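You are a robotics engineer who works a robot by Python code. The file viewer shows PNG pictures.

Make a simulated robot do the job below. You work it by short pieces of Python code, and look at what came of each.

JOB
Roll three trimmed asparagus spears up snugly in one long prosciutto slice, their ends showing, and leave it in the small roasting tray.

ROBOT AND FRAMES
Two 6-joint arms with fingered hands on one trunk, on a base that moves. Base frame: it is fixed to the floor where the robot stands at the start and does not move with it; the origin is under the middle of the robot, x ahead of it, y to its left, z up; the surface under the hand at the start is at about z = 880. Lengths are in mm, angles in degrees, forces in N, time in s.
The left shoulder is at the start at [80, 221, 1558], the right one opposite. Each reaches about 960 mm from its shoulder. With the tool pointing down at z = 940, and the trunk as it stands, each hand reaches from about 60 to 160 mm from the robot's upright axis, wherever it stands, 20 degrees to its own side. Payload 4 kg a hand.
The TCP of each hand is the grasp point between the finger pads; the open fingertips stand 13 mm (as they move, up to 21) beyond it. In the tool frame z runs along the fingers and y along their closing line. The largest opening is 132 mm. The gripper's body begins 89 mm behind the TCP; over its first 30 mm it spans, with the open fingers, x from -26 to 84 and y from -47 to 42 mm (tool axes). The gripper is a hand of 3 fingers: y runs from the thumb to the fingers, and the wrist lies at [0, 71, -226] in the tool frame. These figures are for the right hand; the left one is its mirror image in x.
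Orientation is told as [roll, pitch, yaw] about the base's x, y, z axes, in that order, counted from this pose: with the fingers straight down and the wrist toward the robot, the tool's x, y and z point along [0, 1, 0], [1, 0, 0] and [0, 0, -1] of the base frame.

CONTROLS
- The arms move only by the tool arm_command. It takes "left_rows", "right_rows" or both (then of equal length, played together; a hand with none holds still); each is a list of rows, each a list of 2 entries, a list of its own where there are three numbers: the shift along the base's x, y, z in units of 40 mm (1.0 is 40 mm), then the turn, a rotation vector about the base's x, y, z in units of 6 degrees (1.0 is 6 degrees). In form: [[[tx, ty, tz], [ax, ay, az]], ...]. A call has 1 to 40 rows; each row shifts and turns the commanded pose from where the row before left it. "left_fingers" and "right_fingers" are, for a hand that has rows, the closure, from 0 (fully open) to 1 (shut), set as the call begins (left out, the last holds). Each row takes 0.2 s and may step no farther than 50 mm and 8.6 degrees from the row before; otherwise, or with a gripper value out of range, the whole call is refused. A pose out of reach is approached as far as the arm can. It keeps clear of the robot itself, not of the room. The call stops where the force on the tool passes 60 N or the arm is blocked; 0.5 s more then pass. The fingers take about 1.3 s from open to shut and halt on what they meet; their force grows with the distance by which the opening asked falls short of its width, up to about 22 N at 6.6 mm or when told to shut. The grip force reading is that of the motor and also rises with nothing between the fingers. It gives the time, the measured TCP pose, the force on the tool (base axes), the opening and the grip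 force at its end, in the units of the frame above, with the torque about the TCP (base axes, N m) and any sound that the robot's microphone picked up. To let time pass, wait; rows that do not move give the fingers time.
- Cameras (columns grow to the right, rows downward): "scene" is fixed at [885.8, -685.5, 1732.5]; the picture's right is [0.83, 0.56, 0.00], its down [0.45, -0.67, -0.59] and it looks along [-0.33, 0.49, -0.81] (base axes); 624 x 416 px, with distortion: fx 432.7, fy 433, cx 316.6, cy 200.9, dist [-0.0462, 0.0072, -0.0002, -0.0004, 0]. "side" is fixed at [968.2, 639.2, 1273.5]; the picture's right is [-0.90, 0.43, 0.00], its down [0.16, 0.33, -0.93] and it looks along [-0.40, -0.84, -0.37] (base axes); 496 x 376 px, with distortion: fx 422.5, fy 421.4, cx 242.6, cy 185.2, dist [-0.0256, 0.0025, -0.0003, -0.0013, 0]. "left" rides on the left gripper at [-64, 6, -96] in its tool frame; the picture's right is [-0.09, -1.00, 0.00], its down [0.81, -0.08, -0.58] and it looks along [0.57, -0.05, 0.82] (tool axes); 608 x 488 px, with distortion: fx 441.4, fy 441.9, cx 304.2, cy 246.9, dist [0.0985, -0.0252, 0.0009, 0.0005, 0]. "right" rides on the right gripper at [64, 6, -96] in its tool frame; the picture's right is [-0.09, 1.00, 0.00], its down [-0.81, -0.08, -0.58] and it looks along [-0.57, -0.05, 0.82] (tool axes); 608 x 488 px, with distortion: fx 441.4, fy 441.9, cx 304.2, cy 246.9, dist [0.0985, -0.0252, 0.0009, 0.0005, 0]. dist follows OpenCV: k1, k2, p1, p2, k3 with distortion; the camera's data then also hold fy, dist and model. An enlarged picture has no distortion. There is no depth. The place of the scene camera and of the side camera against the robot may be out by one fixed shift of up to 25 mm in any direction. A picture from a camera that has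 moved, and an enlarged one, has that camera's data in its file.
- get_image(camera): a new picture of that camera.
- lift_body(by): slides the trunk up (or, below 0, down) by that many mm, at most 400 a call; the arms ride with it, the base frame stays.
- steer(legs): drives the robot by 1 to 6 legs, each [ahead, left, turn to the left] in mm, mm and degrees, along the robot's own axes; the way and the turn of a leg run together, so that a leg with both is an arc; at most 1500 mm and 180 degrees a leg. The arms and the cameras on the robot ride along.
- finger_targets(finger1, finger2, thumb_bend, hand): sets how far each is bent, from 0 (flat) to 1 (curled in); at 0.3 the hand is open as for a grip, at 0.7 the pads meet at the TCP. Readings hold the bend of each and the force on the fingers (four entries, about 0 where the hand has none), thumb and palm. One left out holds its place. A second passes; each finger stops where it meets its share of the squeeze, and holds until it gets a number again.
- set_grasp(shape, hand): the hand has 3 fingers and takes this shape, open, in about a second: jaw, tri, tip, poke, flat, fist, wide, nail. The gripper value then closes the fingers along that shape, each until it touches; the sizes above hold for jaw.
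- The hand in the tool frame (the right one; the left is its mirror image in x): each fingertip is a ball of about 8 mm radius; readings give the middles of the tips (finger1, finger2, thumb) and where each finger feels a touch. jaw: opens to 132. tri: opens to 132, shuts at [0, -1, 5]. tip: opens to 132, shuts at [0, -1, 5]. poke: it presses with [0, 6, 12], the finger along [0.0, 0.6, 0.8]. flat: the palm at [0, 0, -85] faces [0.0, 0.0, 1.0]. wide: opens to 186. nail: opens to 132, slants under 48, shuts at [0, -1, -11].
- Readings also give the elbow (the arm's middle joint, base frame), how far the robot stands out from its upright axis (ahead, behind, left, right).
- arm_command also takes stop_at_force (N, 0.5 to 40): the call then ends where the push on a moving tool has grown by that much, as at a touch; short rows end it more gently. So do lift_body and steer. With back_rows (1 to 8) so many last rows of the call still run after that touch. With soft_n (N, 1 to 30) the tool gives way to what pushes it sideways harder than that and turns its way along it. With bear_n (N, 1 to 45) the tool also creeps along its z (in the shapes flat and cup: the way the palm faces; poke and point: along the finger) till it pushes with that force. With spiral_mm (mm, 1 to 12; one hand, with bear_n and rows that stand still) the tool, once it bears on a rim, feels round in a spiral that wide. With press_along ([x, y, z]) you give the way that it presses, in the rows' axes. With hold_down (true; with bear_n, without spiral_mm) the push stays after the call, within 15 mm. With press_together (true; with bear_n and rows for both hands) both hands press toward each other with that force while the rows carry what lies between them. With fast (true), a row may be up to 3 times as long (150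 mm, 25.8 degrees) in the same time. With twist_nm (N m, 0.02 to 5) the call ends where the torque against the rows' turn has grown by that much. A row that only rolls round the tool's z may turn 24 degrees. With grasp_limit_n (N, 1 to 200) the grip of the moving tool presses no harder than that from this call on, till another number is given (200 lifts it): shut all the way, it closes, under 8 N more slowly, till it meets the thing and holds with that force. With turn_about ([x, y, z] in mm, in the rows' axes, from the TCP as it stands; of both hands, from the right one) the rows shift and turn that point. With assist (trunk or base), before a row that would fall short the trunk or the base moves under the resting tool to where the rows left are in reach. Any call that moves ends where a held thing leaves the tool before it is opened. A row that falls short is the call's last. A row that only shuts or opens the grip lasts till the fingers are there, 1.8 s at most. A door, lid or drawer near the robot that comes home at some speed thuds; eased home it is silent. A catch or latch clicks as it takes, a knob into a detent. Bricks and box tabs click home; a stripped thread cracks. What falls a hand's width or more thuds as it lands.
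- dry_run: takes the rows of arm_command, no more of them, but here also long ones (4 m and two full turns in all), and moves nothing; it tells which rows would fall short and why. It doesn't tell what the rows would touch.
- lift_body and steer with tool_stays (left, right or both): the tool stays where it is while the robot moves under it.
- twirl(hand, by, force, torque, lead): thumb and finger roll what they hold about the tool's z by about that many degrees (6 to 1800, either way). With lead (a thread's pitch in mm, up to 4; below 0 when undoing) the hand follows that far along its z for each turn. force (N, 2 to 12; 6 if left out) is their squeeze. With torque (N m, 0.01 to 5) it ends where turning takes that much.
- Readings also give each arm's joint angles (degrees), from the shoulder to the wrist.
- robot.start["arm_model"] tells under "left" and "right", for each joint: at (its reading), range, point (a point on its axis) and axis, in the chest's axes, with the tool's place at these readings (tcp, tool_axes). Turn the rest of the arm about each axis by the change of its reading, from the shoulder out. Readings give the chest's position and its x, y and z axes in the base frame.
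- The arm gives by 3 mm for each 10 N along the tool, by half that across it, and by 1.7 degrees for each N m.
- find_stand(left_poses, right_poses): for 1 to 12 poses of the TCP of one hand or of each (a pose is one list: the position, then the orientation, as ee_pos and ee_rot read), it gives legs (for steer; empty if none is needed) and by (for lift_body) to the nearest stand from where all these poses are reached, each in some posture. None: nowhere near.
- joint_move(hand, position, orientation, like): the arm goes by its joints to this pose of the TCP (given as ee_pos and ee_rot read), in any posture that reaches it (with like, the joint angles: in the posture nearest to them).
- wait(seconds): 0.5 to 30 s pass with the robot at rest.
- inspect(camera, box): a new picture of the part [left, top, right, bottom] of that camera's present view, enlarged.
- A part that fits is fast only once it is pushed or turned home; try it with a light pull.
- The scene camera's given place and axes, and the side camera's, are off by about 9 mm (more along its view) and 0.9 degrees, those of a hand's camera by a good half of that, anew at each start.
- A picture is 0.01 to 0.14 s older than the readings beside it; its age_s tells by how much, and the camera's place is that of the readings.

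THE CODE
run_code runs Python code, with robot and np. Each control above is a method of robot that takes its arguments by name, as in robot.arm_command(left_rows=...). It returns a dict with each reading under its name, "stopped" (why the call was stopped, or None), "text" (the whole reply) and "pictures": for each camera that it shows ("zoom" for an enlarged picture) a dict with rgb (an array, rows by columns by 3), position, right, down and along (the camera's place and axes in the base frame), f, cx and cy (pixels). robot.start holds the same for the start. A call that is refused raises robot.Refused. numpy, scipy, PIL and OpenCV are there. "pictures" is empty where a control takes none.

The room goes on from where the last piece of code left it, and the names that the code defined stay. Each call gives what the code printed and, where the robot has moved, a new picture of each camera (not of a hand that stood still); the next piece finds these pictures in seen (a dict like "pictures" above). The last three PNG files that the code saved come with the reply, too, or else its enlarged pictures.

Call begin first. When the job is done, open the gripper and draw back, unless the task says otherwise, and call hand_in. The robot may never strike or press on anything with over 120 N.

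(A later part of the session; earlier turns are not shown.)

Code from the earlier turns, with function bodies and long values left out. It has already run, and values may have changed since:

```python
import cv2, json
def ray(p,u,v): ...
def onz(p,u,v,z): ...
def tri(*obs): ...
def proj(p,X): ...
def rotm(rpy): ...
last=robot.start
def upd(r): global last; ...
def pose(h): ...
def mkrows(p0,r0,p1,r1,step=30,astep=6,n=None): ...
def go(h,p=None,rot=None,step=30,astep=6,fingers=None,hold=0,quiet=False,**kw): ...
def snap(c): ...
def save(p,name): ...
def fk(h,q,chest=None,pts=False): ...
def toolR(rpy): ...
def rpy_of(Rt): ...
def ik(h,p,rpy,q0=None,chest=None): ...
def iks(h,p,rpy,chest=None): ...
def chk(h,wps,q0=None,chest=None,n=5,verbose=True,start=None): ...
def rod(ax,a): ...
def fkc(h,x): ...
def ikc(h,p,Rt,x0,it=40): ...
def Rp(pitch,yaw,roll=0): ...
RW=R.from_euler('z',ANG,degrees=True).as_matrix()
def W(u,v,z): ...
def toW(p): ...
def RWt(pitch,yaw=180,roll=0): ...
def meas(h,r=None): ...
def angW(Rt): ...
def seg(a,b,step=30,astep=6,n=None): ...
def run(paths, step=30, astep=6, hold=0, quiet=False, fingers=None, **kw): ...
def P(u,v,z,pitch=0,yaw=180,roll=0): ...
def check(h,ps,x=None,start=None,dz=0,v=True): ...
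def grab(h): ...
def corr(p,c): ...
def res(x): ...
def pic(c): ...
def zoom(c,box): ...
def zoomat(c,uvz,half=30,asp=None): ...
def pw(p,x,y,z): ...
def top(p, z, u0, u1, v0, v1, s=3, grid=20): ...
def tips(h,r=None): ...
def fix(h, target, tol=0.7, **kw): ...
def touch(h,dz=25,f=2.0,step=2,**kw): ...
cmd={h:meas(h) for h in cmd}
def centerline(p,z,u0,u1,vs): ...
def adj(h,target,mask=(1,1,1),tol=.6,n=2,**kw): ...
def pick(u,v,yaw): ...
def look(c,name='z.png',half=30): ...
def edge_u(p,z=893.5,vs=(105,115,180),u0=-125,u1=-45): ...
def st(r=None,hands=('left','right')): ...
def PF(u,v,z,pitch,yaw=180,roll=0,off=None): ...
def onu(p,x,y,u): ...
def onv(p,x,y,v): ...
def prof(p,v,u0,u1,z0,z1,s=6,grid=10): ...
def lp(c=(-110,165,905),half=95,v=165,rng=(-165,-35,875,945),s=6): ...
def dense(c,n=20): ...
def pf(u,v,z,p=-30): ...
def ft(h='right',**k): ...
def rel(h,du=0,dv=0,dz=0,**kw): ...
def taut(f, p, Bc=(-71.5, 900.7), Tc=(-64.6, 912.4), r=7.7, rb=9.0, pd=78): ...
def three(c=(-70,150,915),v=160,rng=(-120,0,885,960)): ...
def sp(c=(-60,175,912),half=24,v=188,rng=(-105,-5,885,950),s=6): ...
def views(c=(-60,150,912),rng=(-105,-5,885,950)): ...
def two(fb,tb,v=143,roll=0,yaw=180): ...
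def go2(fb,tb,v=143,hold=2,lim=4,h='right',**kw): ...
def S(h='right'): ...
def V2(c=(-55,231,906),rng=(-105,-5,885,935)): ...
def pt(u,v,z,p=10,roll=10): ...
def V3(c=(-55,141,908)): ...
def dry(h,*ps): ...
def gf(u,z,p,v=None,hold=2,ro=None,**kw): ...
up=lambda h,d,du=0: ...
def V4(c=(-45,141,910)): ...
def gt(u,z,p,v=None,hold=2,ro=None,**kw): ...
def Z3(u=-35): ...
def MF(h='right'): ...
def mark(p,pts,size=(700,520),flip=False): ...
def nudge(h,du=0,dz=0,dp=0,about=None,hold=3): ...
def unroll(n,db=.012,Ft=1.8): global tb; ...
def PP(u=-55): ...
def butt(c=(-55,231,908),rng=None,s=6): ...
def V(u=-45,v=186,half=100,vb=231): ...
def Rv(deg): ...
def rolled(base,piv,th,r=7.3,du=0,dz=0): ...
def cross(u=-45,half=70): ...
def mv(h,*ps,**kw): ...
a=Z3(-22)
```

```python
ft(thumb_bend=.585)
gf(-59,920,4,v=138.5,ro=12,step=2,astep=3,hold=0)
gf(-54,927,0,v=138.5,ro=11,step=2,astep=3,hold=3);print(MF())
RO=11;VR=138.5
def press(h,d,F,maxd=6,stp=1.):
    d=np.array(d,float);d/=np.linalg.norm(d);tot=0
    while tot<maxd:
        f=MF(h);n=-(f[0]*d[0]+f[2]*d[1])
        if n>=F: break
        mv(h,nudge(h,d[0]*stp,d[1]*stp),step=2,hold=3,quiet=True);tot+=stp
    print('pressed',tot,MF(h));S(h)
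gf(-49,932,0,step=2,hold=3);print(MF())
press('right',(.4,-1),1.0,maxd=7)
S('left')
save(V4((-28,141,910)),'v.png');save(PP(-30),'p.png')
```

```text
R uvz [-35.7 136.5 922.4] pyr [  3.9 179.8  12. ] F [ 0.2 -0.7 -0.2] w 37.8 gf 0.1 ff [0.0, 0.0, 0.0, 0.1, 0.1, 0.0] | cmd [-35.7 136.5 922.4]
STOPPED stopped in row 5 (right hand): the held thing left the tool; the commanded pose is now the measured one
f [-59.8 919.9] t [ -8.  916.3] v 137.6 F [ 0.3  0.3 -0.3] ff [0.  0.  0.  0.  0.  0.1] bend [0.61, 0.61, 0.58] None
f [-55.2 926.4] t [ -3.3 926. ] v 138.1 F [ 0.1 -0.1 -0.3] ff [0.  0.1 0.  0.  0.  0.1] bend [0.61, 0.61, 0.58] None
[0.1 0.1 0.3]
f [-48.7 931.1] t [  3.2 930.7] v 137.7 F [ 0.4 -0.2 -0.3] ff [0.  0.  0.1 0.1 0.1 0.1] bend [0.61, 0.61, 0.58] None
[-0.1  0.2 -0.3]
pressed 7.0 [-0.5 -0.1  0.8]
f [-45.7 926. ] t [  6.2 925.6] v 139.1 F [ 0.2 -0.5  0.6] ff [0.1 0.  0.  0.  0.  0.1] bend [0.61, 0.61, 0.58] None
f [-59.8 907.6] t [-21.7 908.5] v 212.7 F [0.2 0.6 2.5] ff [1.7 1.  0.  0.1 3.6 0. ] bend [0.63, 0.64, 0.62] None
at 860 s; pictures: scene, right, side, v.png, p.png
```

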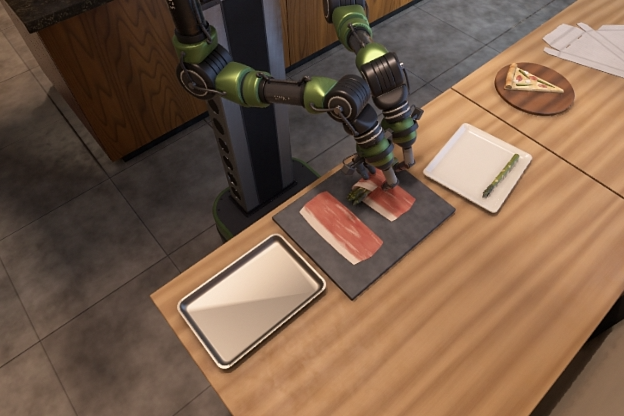

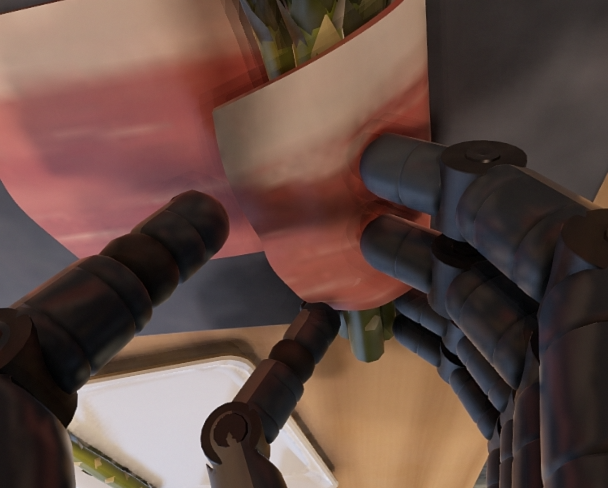

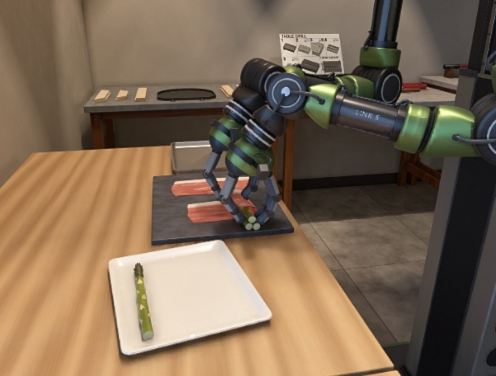

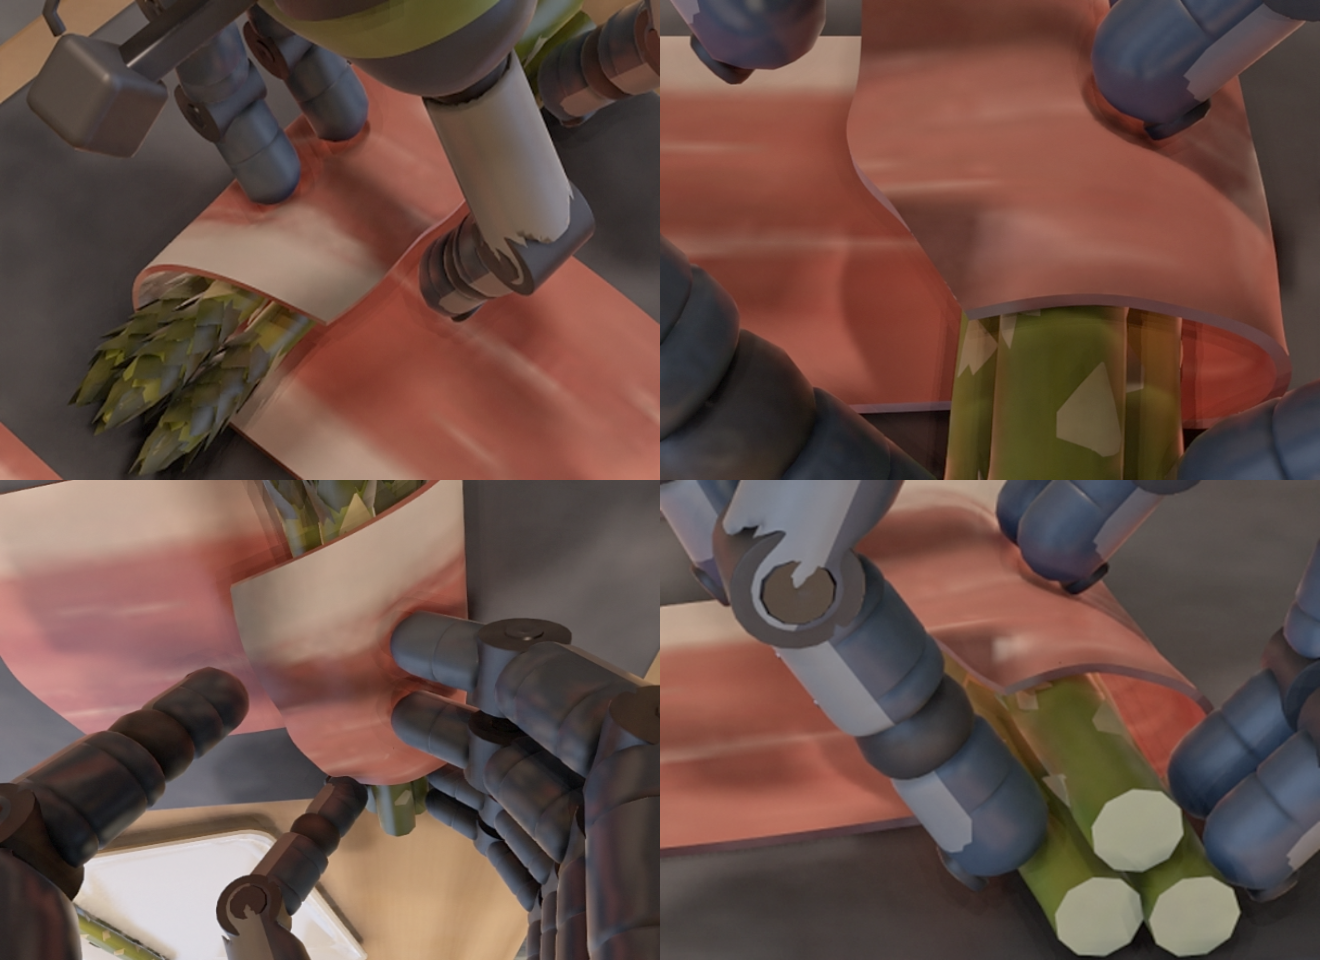

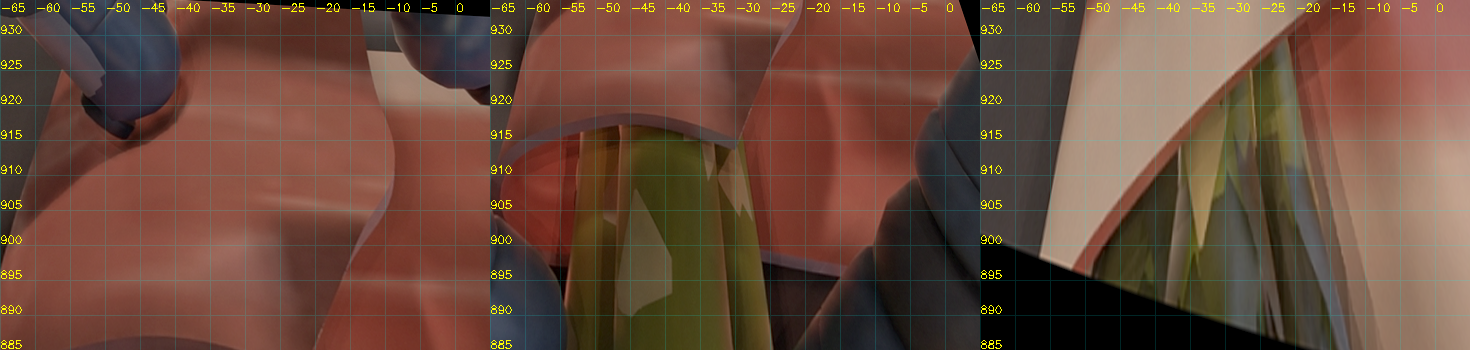

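```python
mv('right',nudge('right',0,12),step=3,hold=0,quiet=True)
ft(thumb_bend=.40)
mv('right',P(-25,95,985,0,180,8),step=10,hold=2,quiet=True)
mv('left',nudge('left',0,1.5),step=1,hold=2,quiet=True);S('left');print(MF('left'))
a=top(snap('right'),894,-90,80,40,250,s=4,grid=10);b=top(zoomat('scene',(-5,141,900),60),894,-90,80,40,250,s=4,grid=10)
save(np.hstack([a,b]),'t.png');save(V4((-28,141,910)),'v.png')
```

```text
f [-58.8 908.8] t [-22.2 909. ] v 212.4 F [-0.5 -0.5  1.3] ff [1.6 0.7 0.1 0.1 2.  0. ] bend [0.64, 0.64, 0.63] None
[-0.3  0.5  2.1]
at 868 s; pictures: scene, right, left, side, t.png, v.png
```

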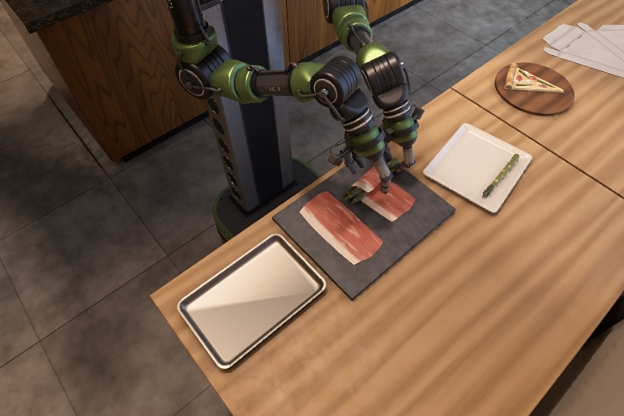

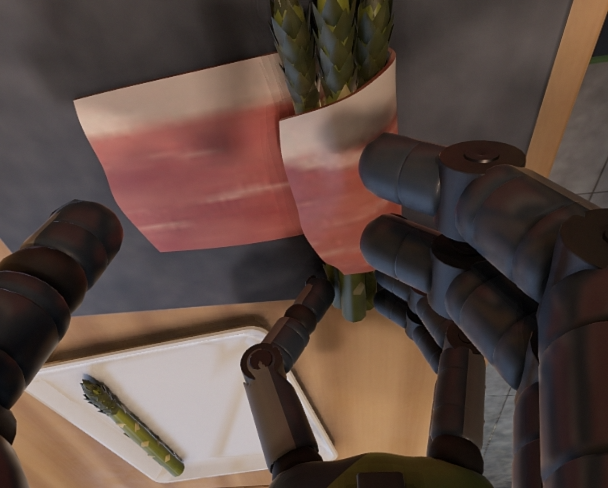

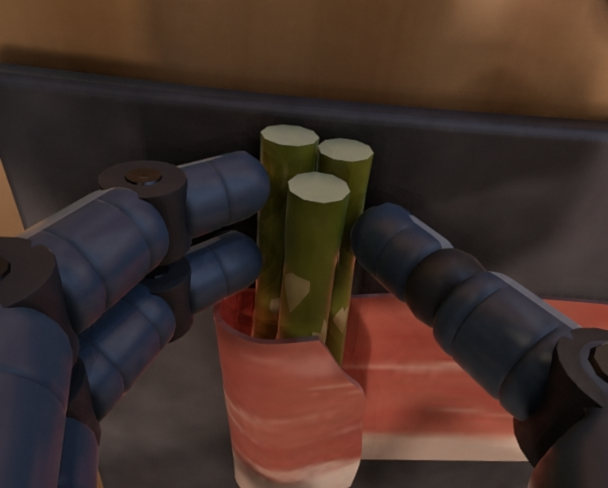

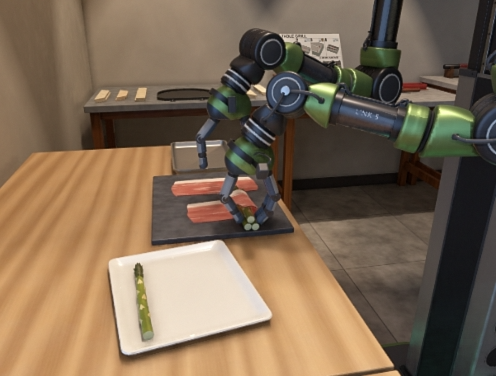

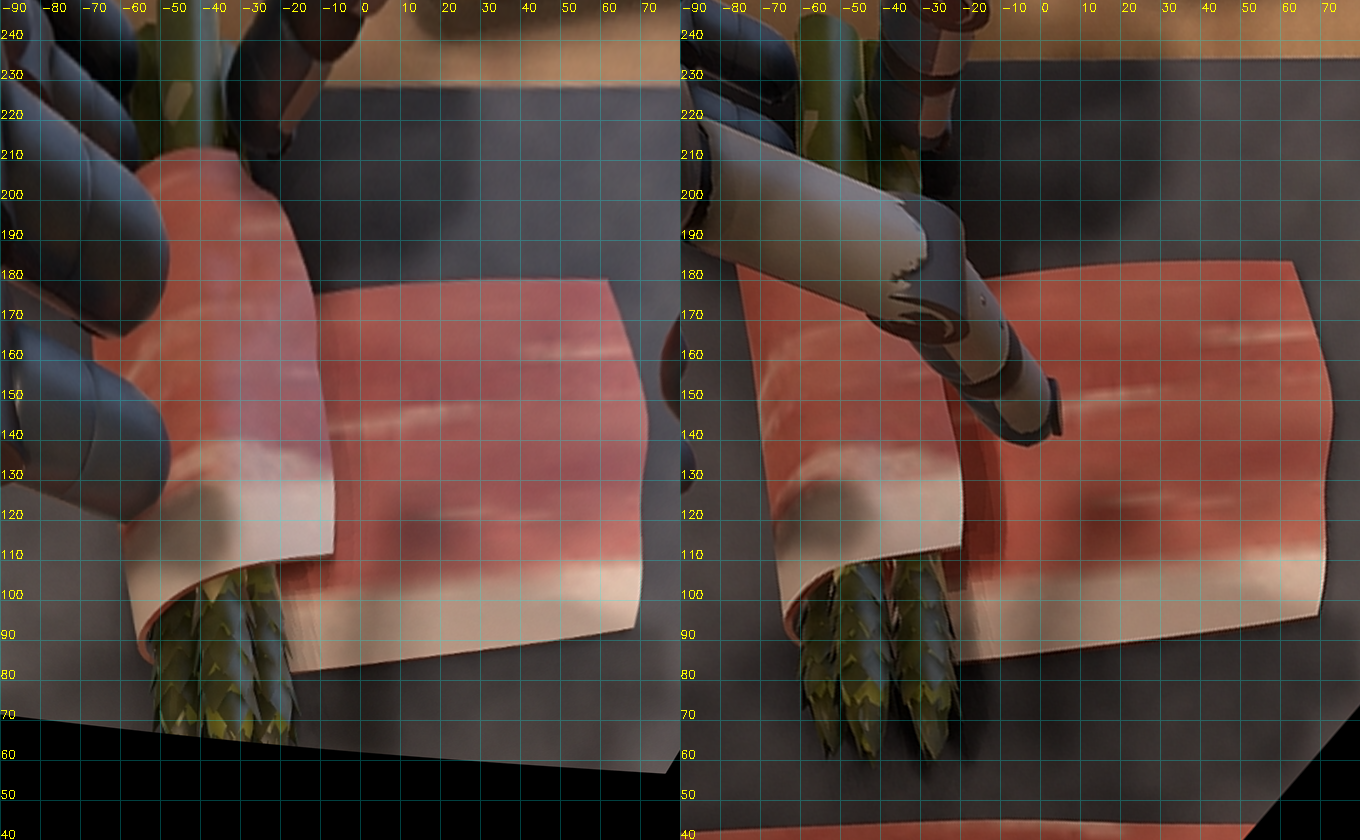

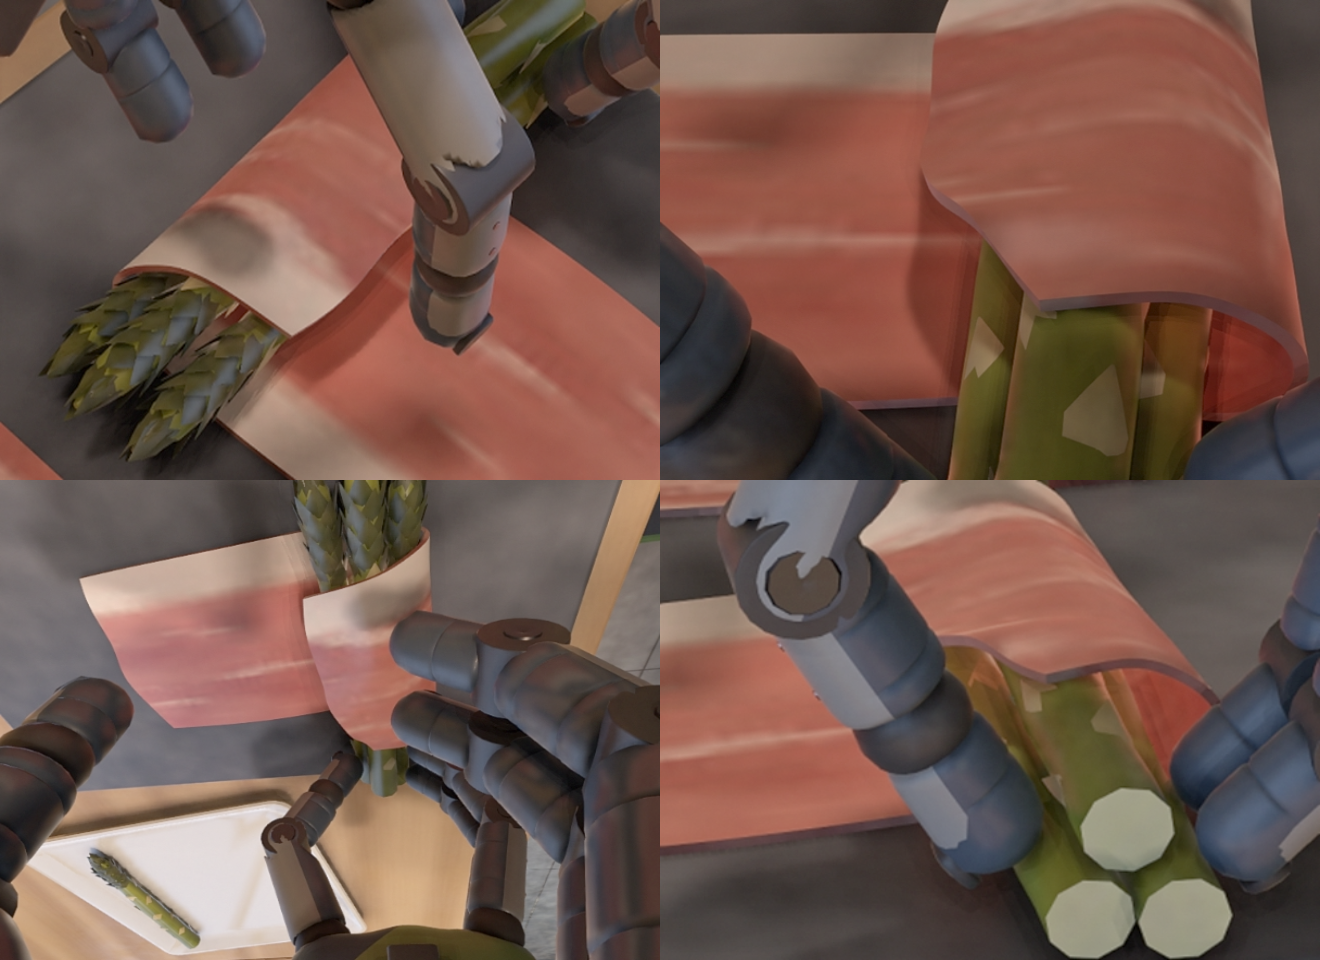

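```python
mv('left',cmd['left'],fingers=.765,hold=4,quiet=True);S('left')
p,f=two((-65,902.5),(-17,902.5),v=213)
mv('left',p,step=1.5,hold=2,quiet=True,stop_at_force=3);S('left');b0=butt((-42,231,908))
adj('left',p);S('left')
mv('left',cmd['left'],fingers=.88,hold=12,grasp_limit_n=10,quiet=True);upd(robot.wait(seconds=1));S('left');print(last['left_width'],last['left_finger_force'],MF('left'))
save(np.hstack([b0,butt((-42,231,908))]),'b.png');save(V4((-28,141,910)),'v.png')
```

```text
f [-63.5 908. ] t [-16.4 908.2] v 214.6 F [-1.1 -0.1  0.3] ff [0.1 0.7 0.  0.  0.1 0. ] bend [0.61, 0.61, 0.6] None
f [-65.1 903. ] t [-17.  903.5] v 213.1 F [ 0.1 -0.1  0.5] ff [0.  0.5 0.1 0.  0.5 0. ] bend [0.61, 0.61, 0.6] None
f [-64.8 902.8] t [-16.3 902.7] v 214.1 F [ 0.4 -0.9 -1.2] ff [0.  0.3 0.  0.  0.3 0.1] bend [0.61, 0.61, 0.6] None
f [-62.  903.8] t [-20.1 906. ] v 214.0 F [-0.3  0.7  1.8] ff [4.1 3.9 0.  0.  7.2 0. ] bend [0.63, 0.63, 0.62] None
26.3 9.9 [-0.6  0.6  2.6]
at 881 s; pictures: scene, left, side, b.png, v.png
```

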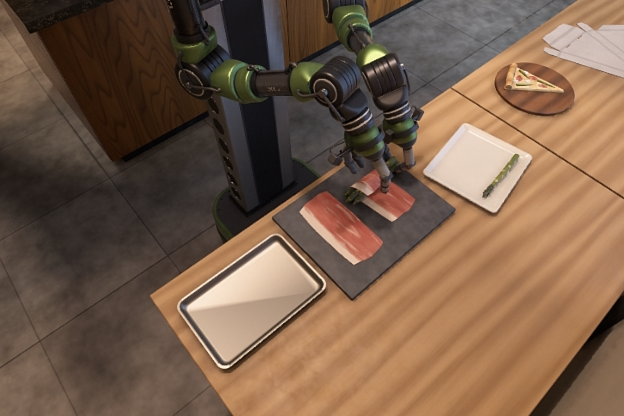

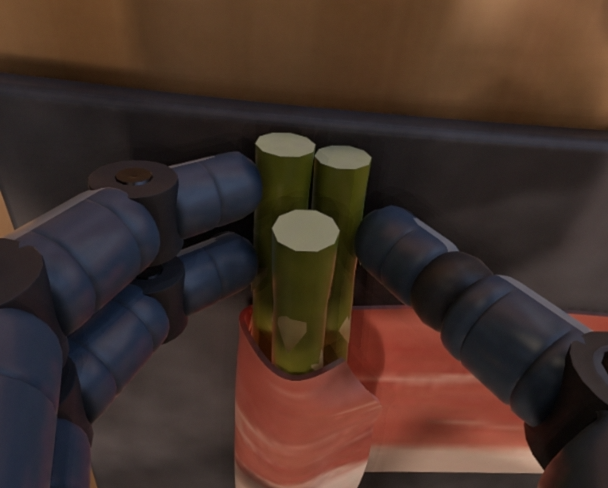

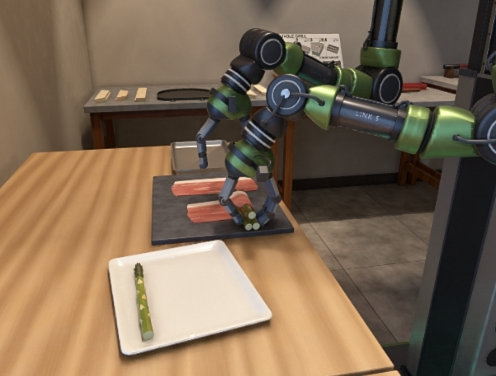

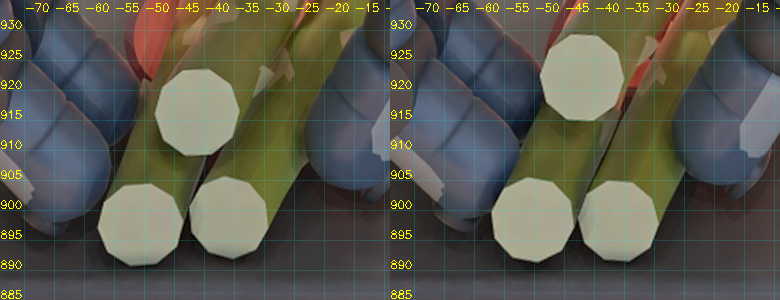

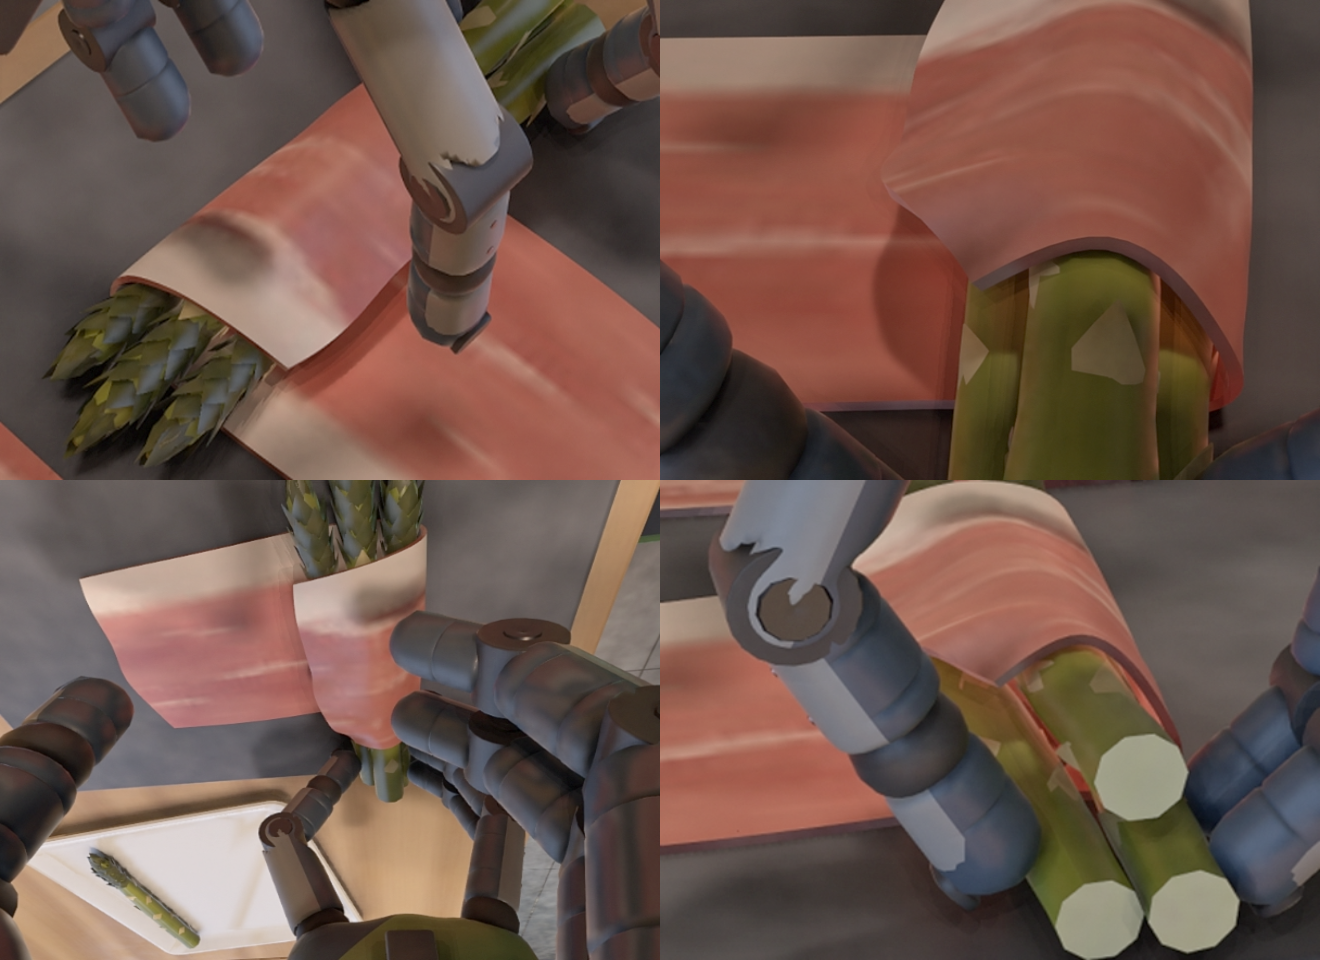

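```python
ft(finger1=.66,finger2=.66,thumb_bend=.55);upd(robot.wait(seconds=1.))
TH=np.array(last['right_fingertips'])[2];print(last['right_fingertips'])
pa=lambda z,v=170: PF(-40,v,z,28,180,24,off=TH)
dry('right',pa(965,140),pa(950),pa(928))
mv('right',pa(965,140),step=10,quiet=True)
mv('right',pa(945),step=5,quiet=True,stop_at_force=4,hold=3);S();S('left')
ims=[butt((-42,231,908))]
for z in (938,934,931,929):
    mv('right',pa(z),step=1.5,quiet=True,hold=3);S();print(MF(),last['left_width']);ims.append(butt((-42,231,908)))
    if MF()[2]>2.2: break
save(np.hstack(ims[-3:]),'b.png');save(V4((-28,141,910)),'v.png')
```

```text
[[12.0, 15.3, 5.8], [-12.2, 14.8, 4.7], [0.0, -33.7, 4.2]]
every row is in reach
right fingertips at the last pose, as now bent (base frame): [[573.0, -56.0, 943.0], [578.0, -34.0, 952.0], [620.0, -48.0, 927.0]]
f [-82.2 965.5] t [-38.6 945.4] v 167.5 F [0.4 0.  0.1] ff [0.  0.1 0.  0.  0.  0.1] bend [0.66, 0.66, 0.55] None
f [-62.  903.9] t [-20.1 906.1] v 214.0 F [-0.9  0.7  1.4] ff [4.6 3.9 0.1 0.1 7.5 0. ] bend [0.63, 0.63, 0.62] None
f [-83.7 958.2] t [-40.1 938.1] v 168.7 F [ 0.5 -0.5  0.3] ff [0.1 0.  0.1 0.  0.1 0.1] bend [0.66, 0.66, 0.55] None
[ 0.3  0.1 -0. ] 26.3
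f [-83.2 953.1] t [-39.6 933. ] v 169.0 F [-0.2 -1.  -0.9] ff [0.  0.1 0.  0.  0.  0. ] bend [0.66, 0.66, 0.55] None
[-0.1  0.3 -0.2] 26.1
f [-83.4 950. ] t [-40.  929.8] v 170.9 F [ 0.1 -0.9 -0.5] ff [0.1 0.  0.1 0.  0.1 0. ] bend [0.66, 0.66, 0.55] None
[ 0.5 -0.2  0.9] 25.2
f [-83.8 948.8] t [-40.6 930. ] v 170.2 F [-0.1 -0.2  4. ] ff [0.  0.1 0.  0.  0.  0. ] bend [0.66, 0.66, 0.56] None
[0.1 0.2 2.9] 24.8
at 896 s; pictures: scene, right, side, b.png, v.png
```

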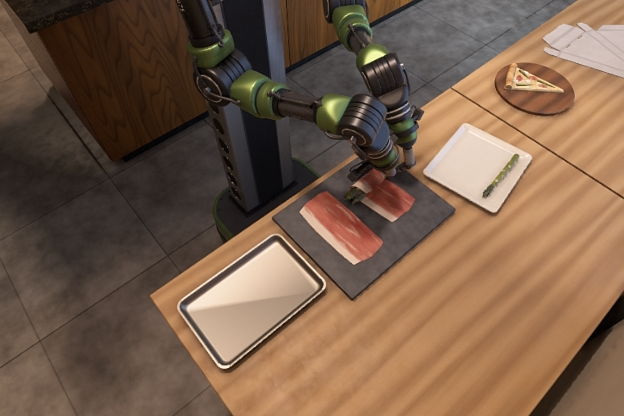

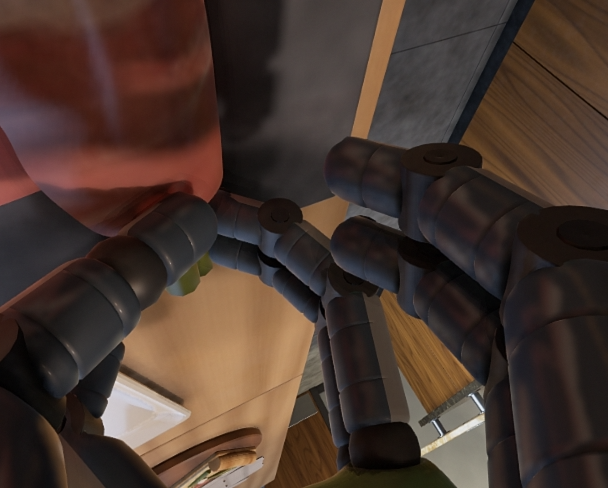

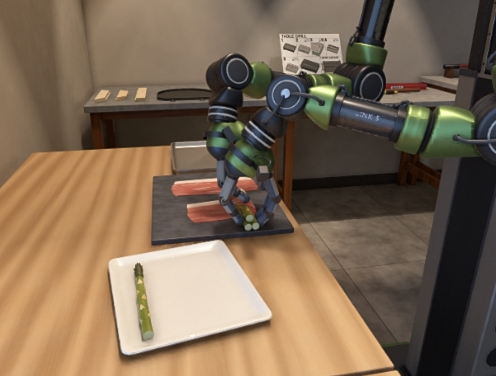

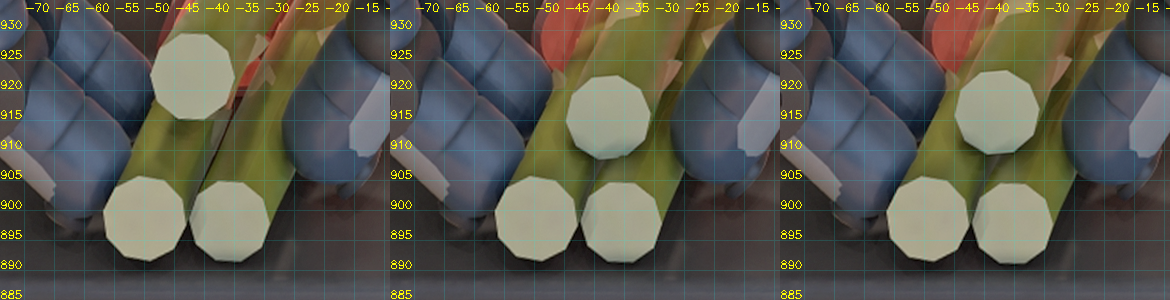

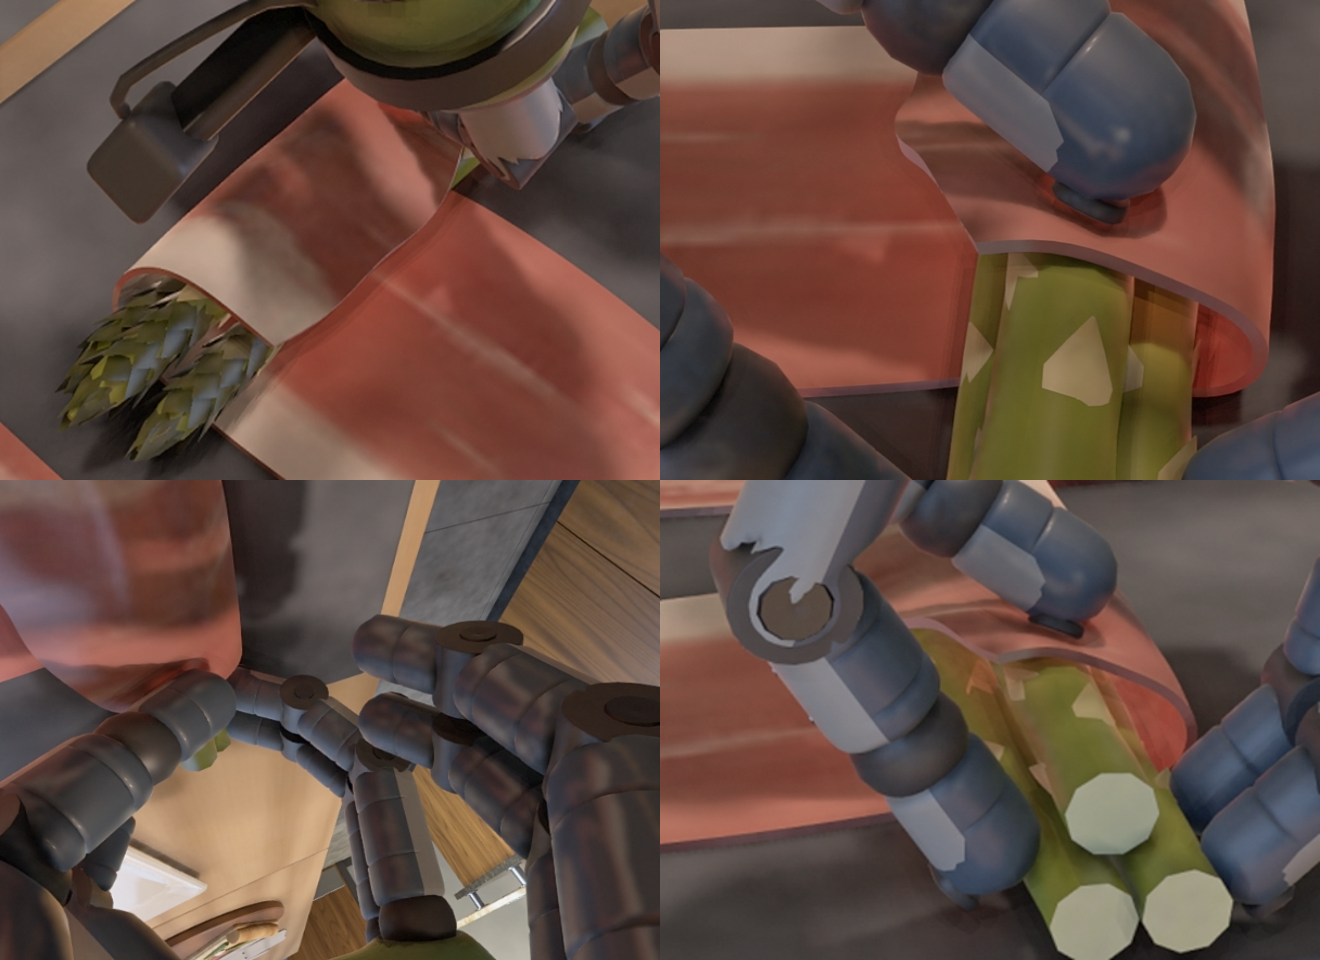

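```python
mv('right',pa(945),step=3,quiet=True)
mv('right',pa(965,130),P(-5,60,975,0,180,14),step=10,hold=2,quiet=True)
mv('left',nudge('left',0,1.5),step=1,hold=5,quiet=True);S('left');print(MF('left'),last['left_width'],last['left_finger_force'])
save(V4((-28,141,910)),'v.png')
save(np.hstack([prof(zoomat('right',(-35,85,908),150),88,-75,5,885,935,s=8,grid=5),prof(zoomat('side',(-40,231,908),22),235,-75,5,885,935,s=8,grid=5)]),'p.png')
```

```text
f [-59.6 905.2] t [-22.2 906.3] v 214.7 F [-0.4  1.2  2.9] ff [4.1 3.2 0.1 0.  7.4 0.1] bend [0.64, 0.64, 0.62] None
[-0.   1.6  2.1] 25.0 9.8
at 906 s; pictures: scene, right, side, v.png, p.png
```

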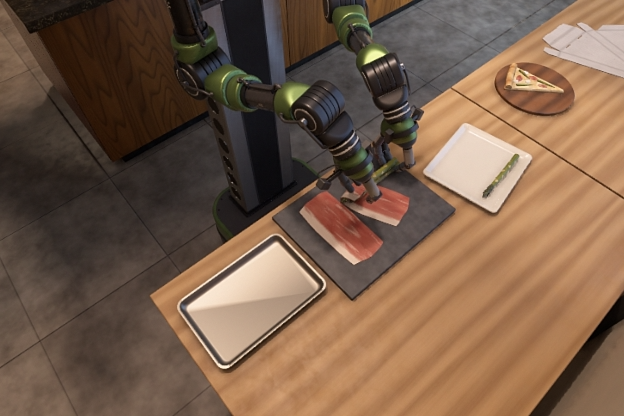

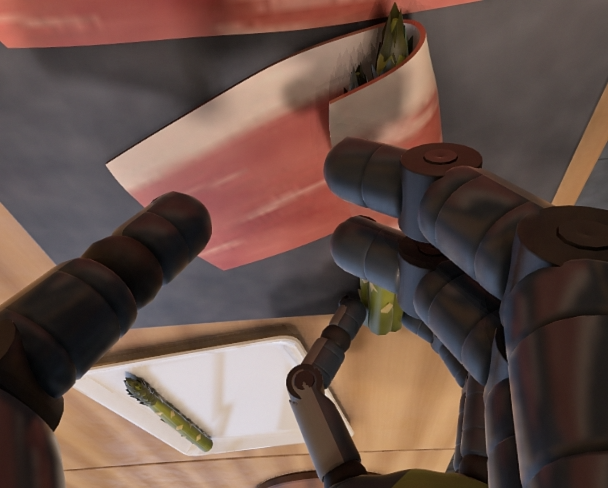

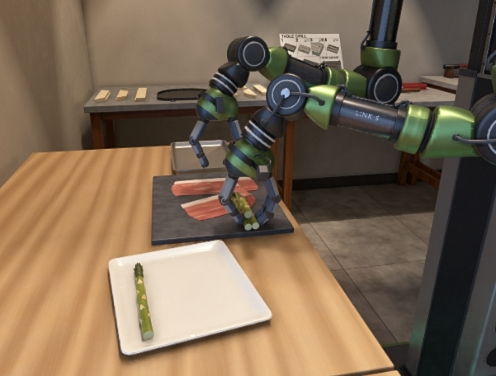

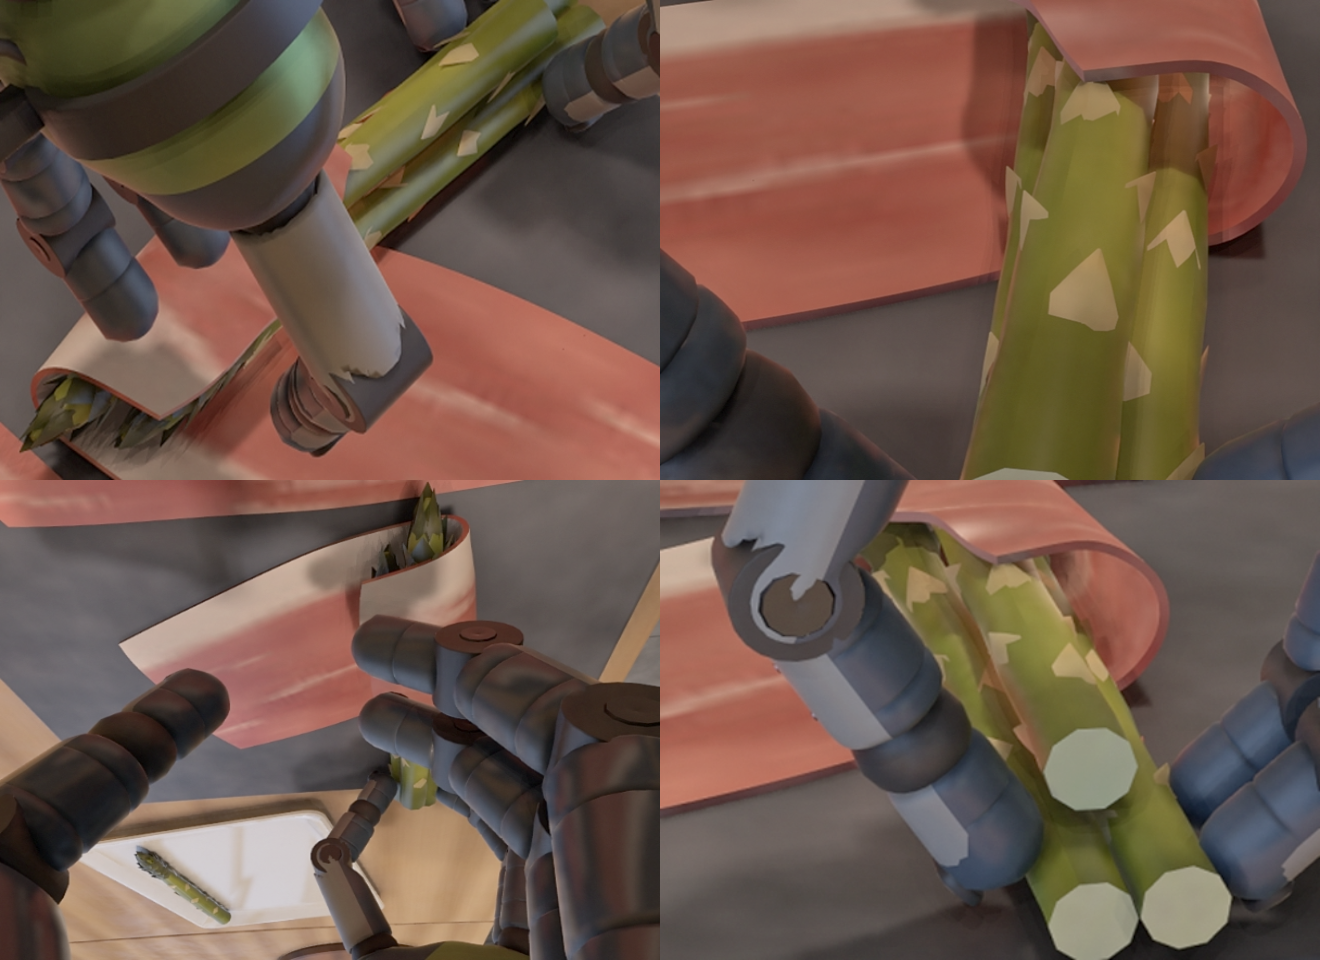

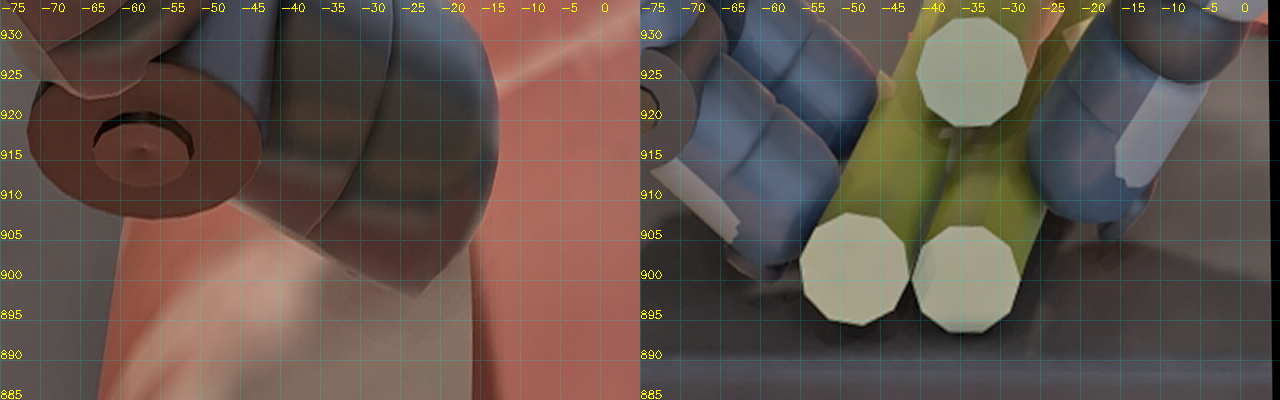

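```python
mv('right',P(-20,60,1000,0,180,8),fingers=0,hold=6,grasp_limit_n=10,quiet=True);S()
a=top(snap('right'),894,-100,100,10,250,s=3.5,grid=10);b=top(zoomat('scene',(-5,130,900),70),894,-100,100,10,250,s=3.5,grid=10)
save(np.hstack([a,b]),'t.png')
save(np.hstack([prof(zoomat('right',(-35,60,908),150),55,-80,0,885,935,s=8,grid=5),cv2.resize(zoomat('side',(-35,160,908),40)['rgb'],(528,400))]),'p.png')
```

```text
f [-95.  995.3] t [ 53.2 995.3] v 58.2 F [-0.6  0.  -0.4] ff [0.  0.1 0.  0.1 0.  0. ] bend [0.3, 0.3, 0.31] None
at 911 s; pictures: scene, right, side, t.png, p.png
```

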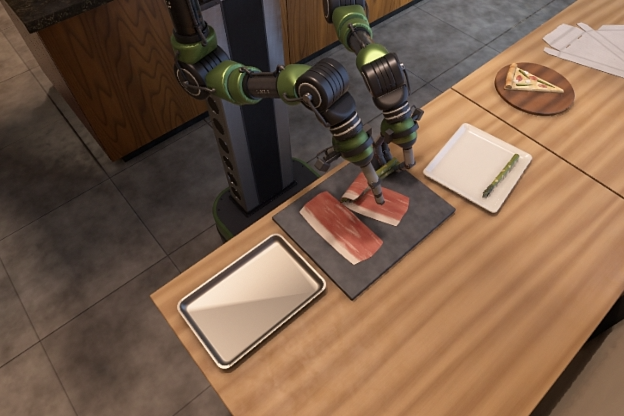

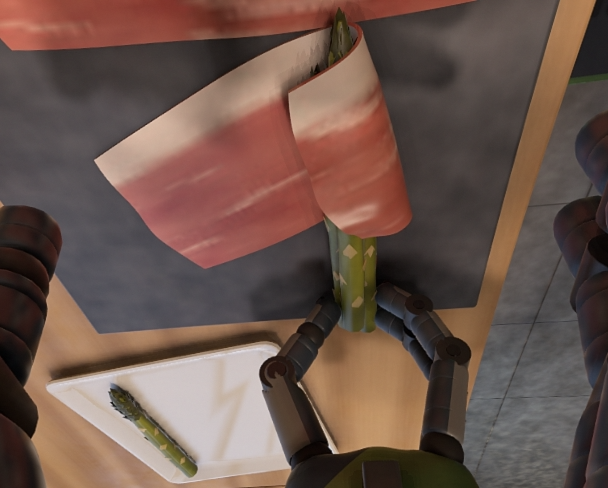

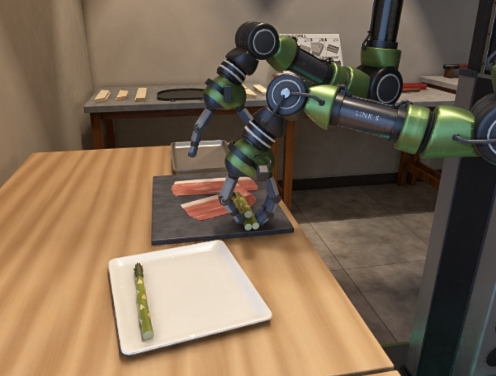

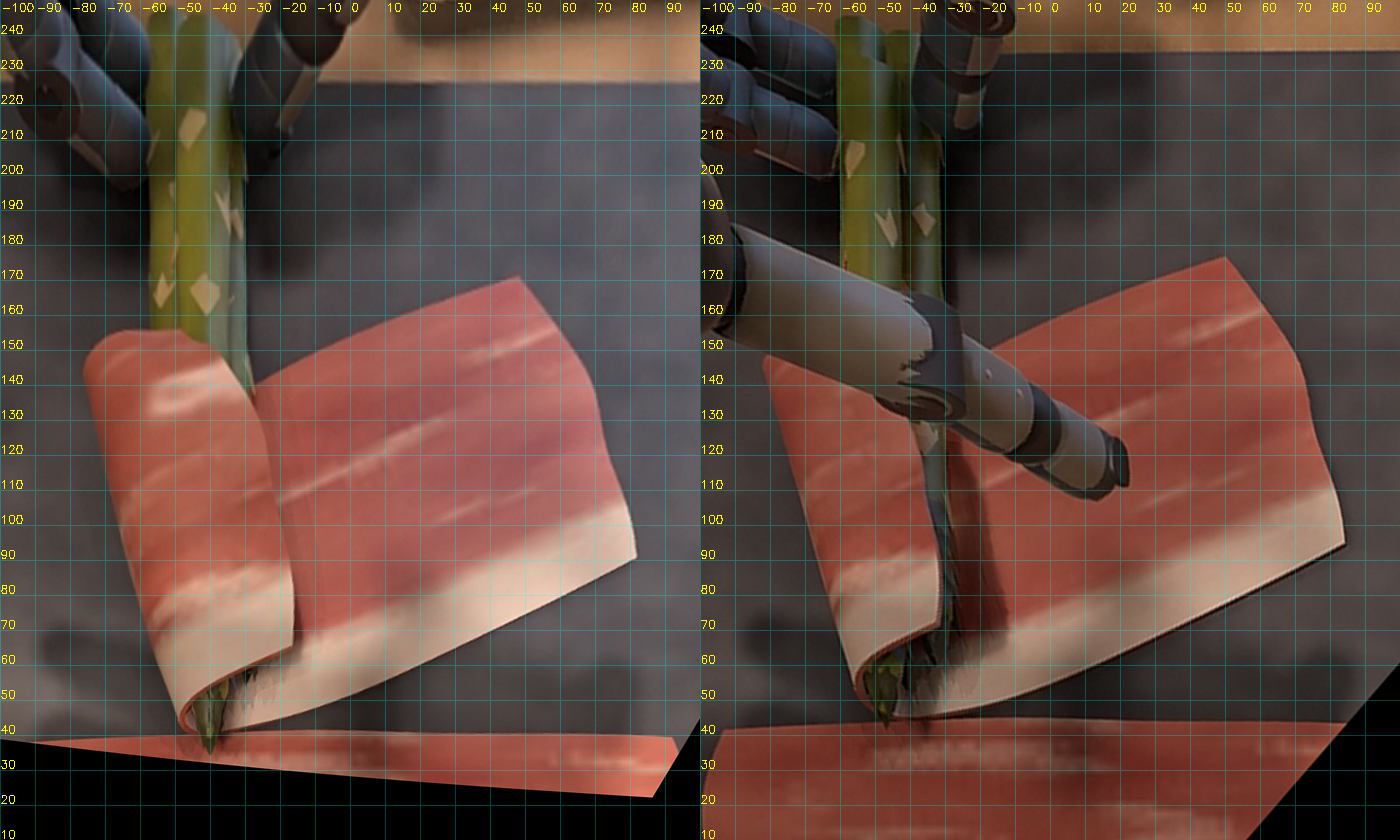

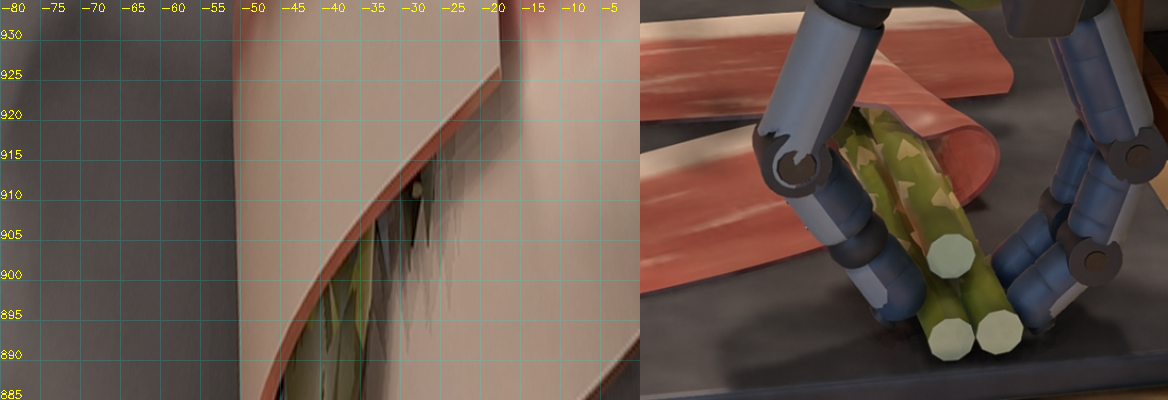

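```python
ft(finger1=.3,finger2=.3,thumb_bend=.95);upd(robot.wait(seconds=1.5));print(last['right_fingertips'])
FS=np.array(last['right_fingertips'])[:2].mean(0)
for y0 in (200,190,180):
    check('right',[PF(8,110,940,0,y0,0,off=FS),PF(8,110,902,0,y0,0,off=FS),PF(12,146,902,0,y0-21,0,off=FS)])
print(toW(cmd['left'][0]))
check('left',[nudge('left',0,4)]+[(cmd['left'][0]+RW@np.array([0,37,4]),cmd['left'][1])])
```

```text
[[12.2, 73.4, 4.6], [-12.4, 73.7, 4.7], [0.4, 19.4, -15.0]]
right [ 77.1 135.1 944.6] [   0. -160.   -0.] q [ -20.4   13.8   88.6   -0.2  -62.5 -172. ] err 29.0
right [ 77.1 135.1 906.6] [   0. -160.   -0.] q [ -20.4   13.5   82.7   -0.3  -56.3 -172. ] err 29.0
right [ 85.5 144.6 906.6] [  0. 179.  -0.] q [ -24.1   16.2   78.9  -18.4  -59.3 -150.6] err 14.6
right [ 80.4 122.7 944.6] [   0. -170.   -0.] q [ -20.4   13.7   88.7   -7.4  -63.1 -168.7] err 0.0
right [ 80.4 122.7 906.6] [   0. -170.   -0.] q [ -20.4   13.4   82.8   -7.9  -57.  -167.7] err 0.0
right [ 84.2 131.9 906.6] [  0. 169.  -0.] q [ -24.1   16.1   78.9  -24.4  -63.  -140. ] err 0.0
right [ 81.5 109.9 944.6] [  0. 180.  -0.] q [ -20.3   13.7   88.7  -14.2  -65.  -158.1] err 0.0
right [ 81.5 109.9 906.6] [  0. 180.  -0.] q [ -20.3   13.3   82.8  -15.   -59.  -156.3] err 0.0
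right [ 80.6 119.5 906.6] [  0. 159.  -0.] q [ -24.    16.1   79.   -29.4  -67.5 -130.3] err 0.0
[-41.5 213.  909. ]
left [-41.5 213.  913. ] [  0. 180.  -0.] q [ -29.2   -3.   103.6  -20.1  -65.9 -148.3] err 0.0
left [-41.5 250.  913. ] [  0. 180.  -0.] q [ -23.9   -5.5  106.2  -16.7  -64.3 -153.8] err 0.0
at 917 s; pictures: scene, right, side
```

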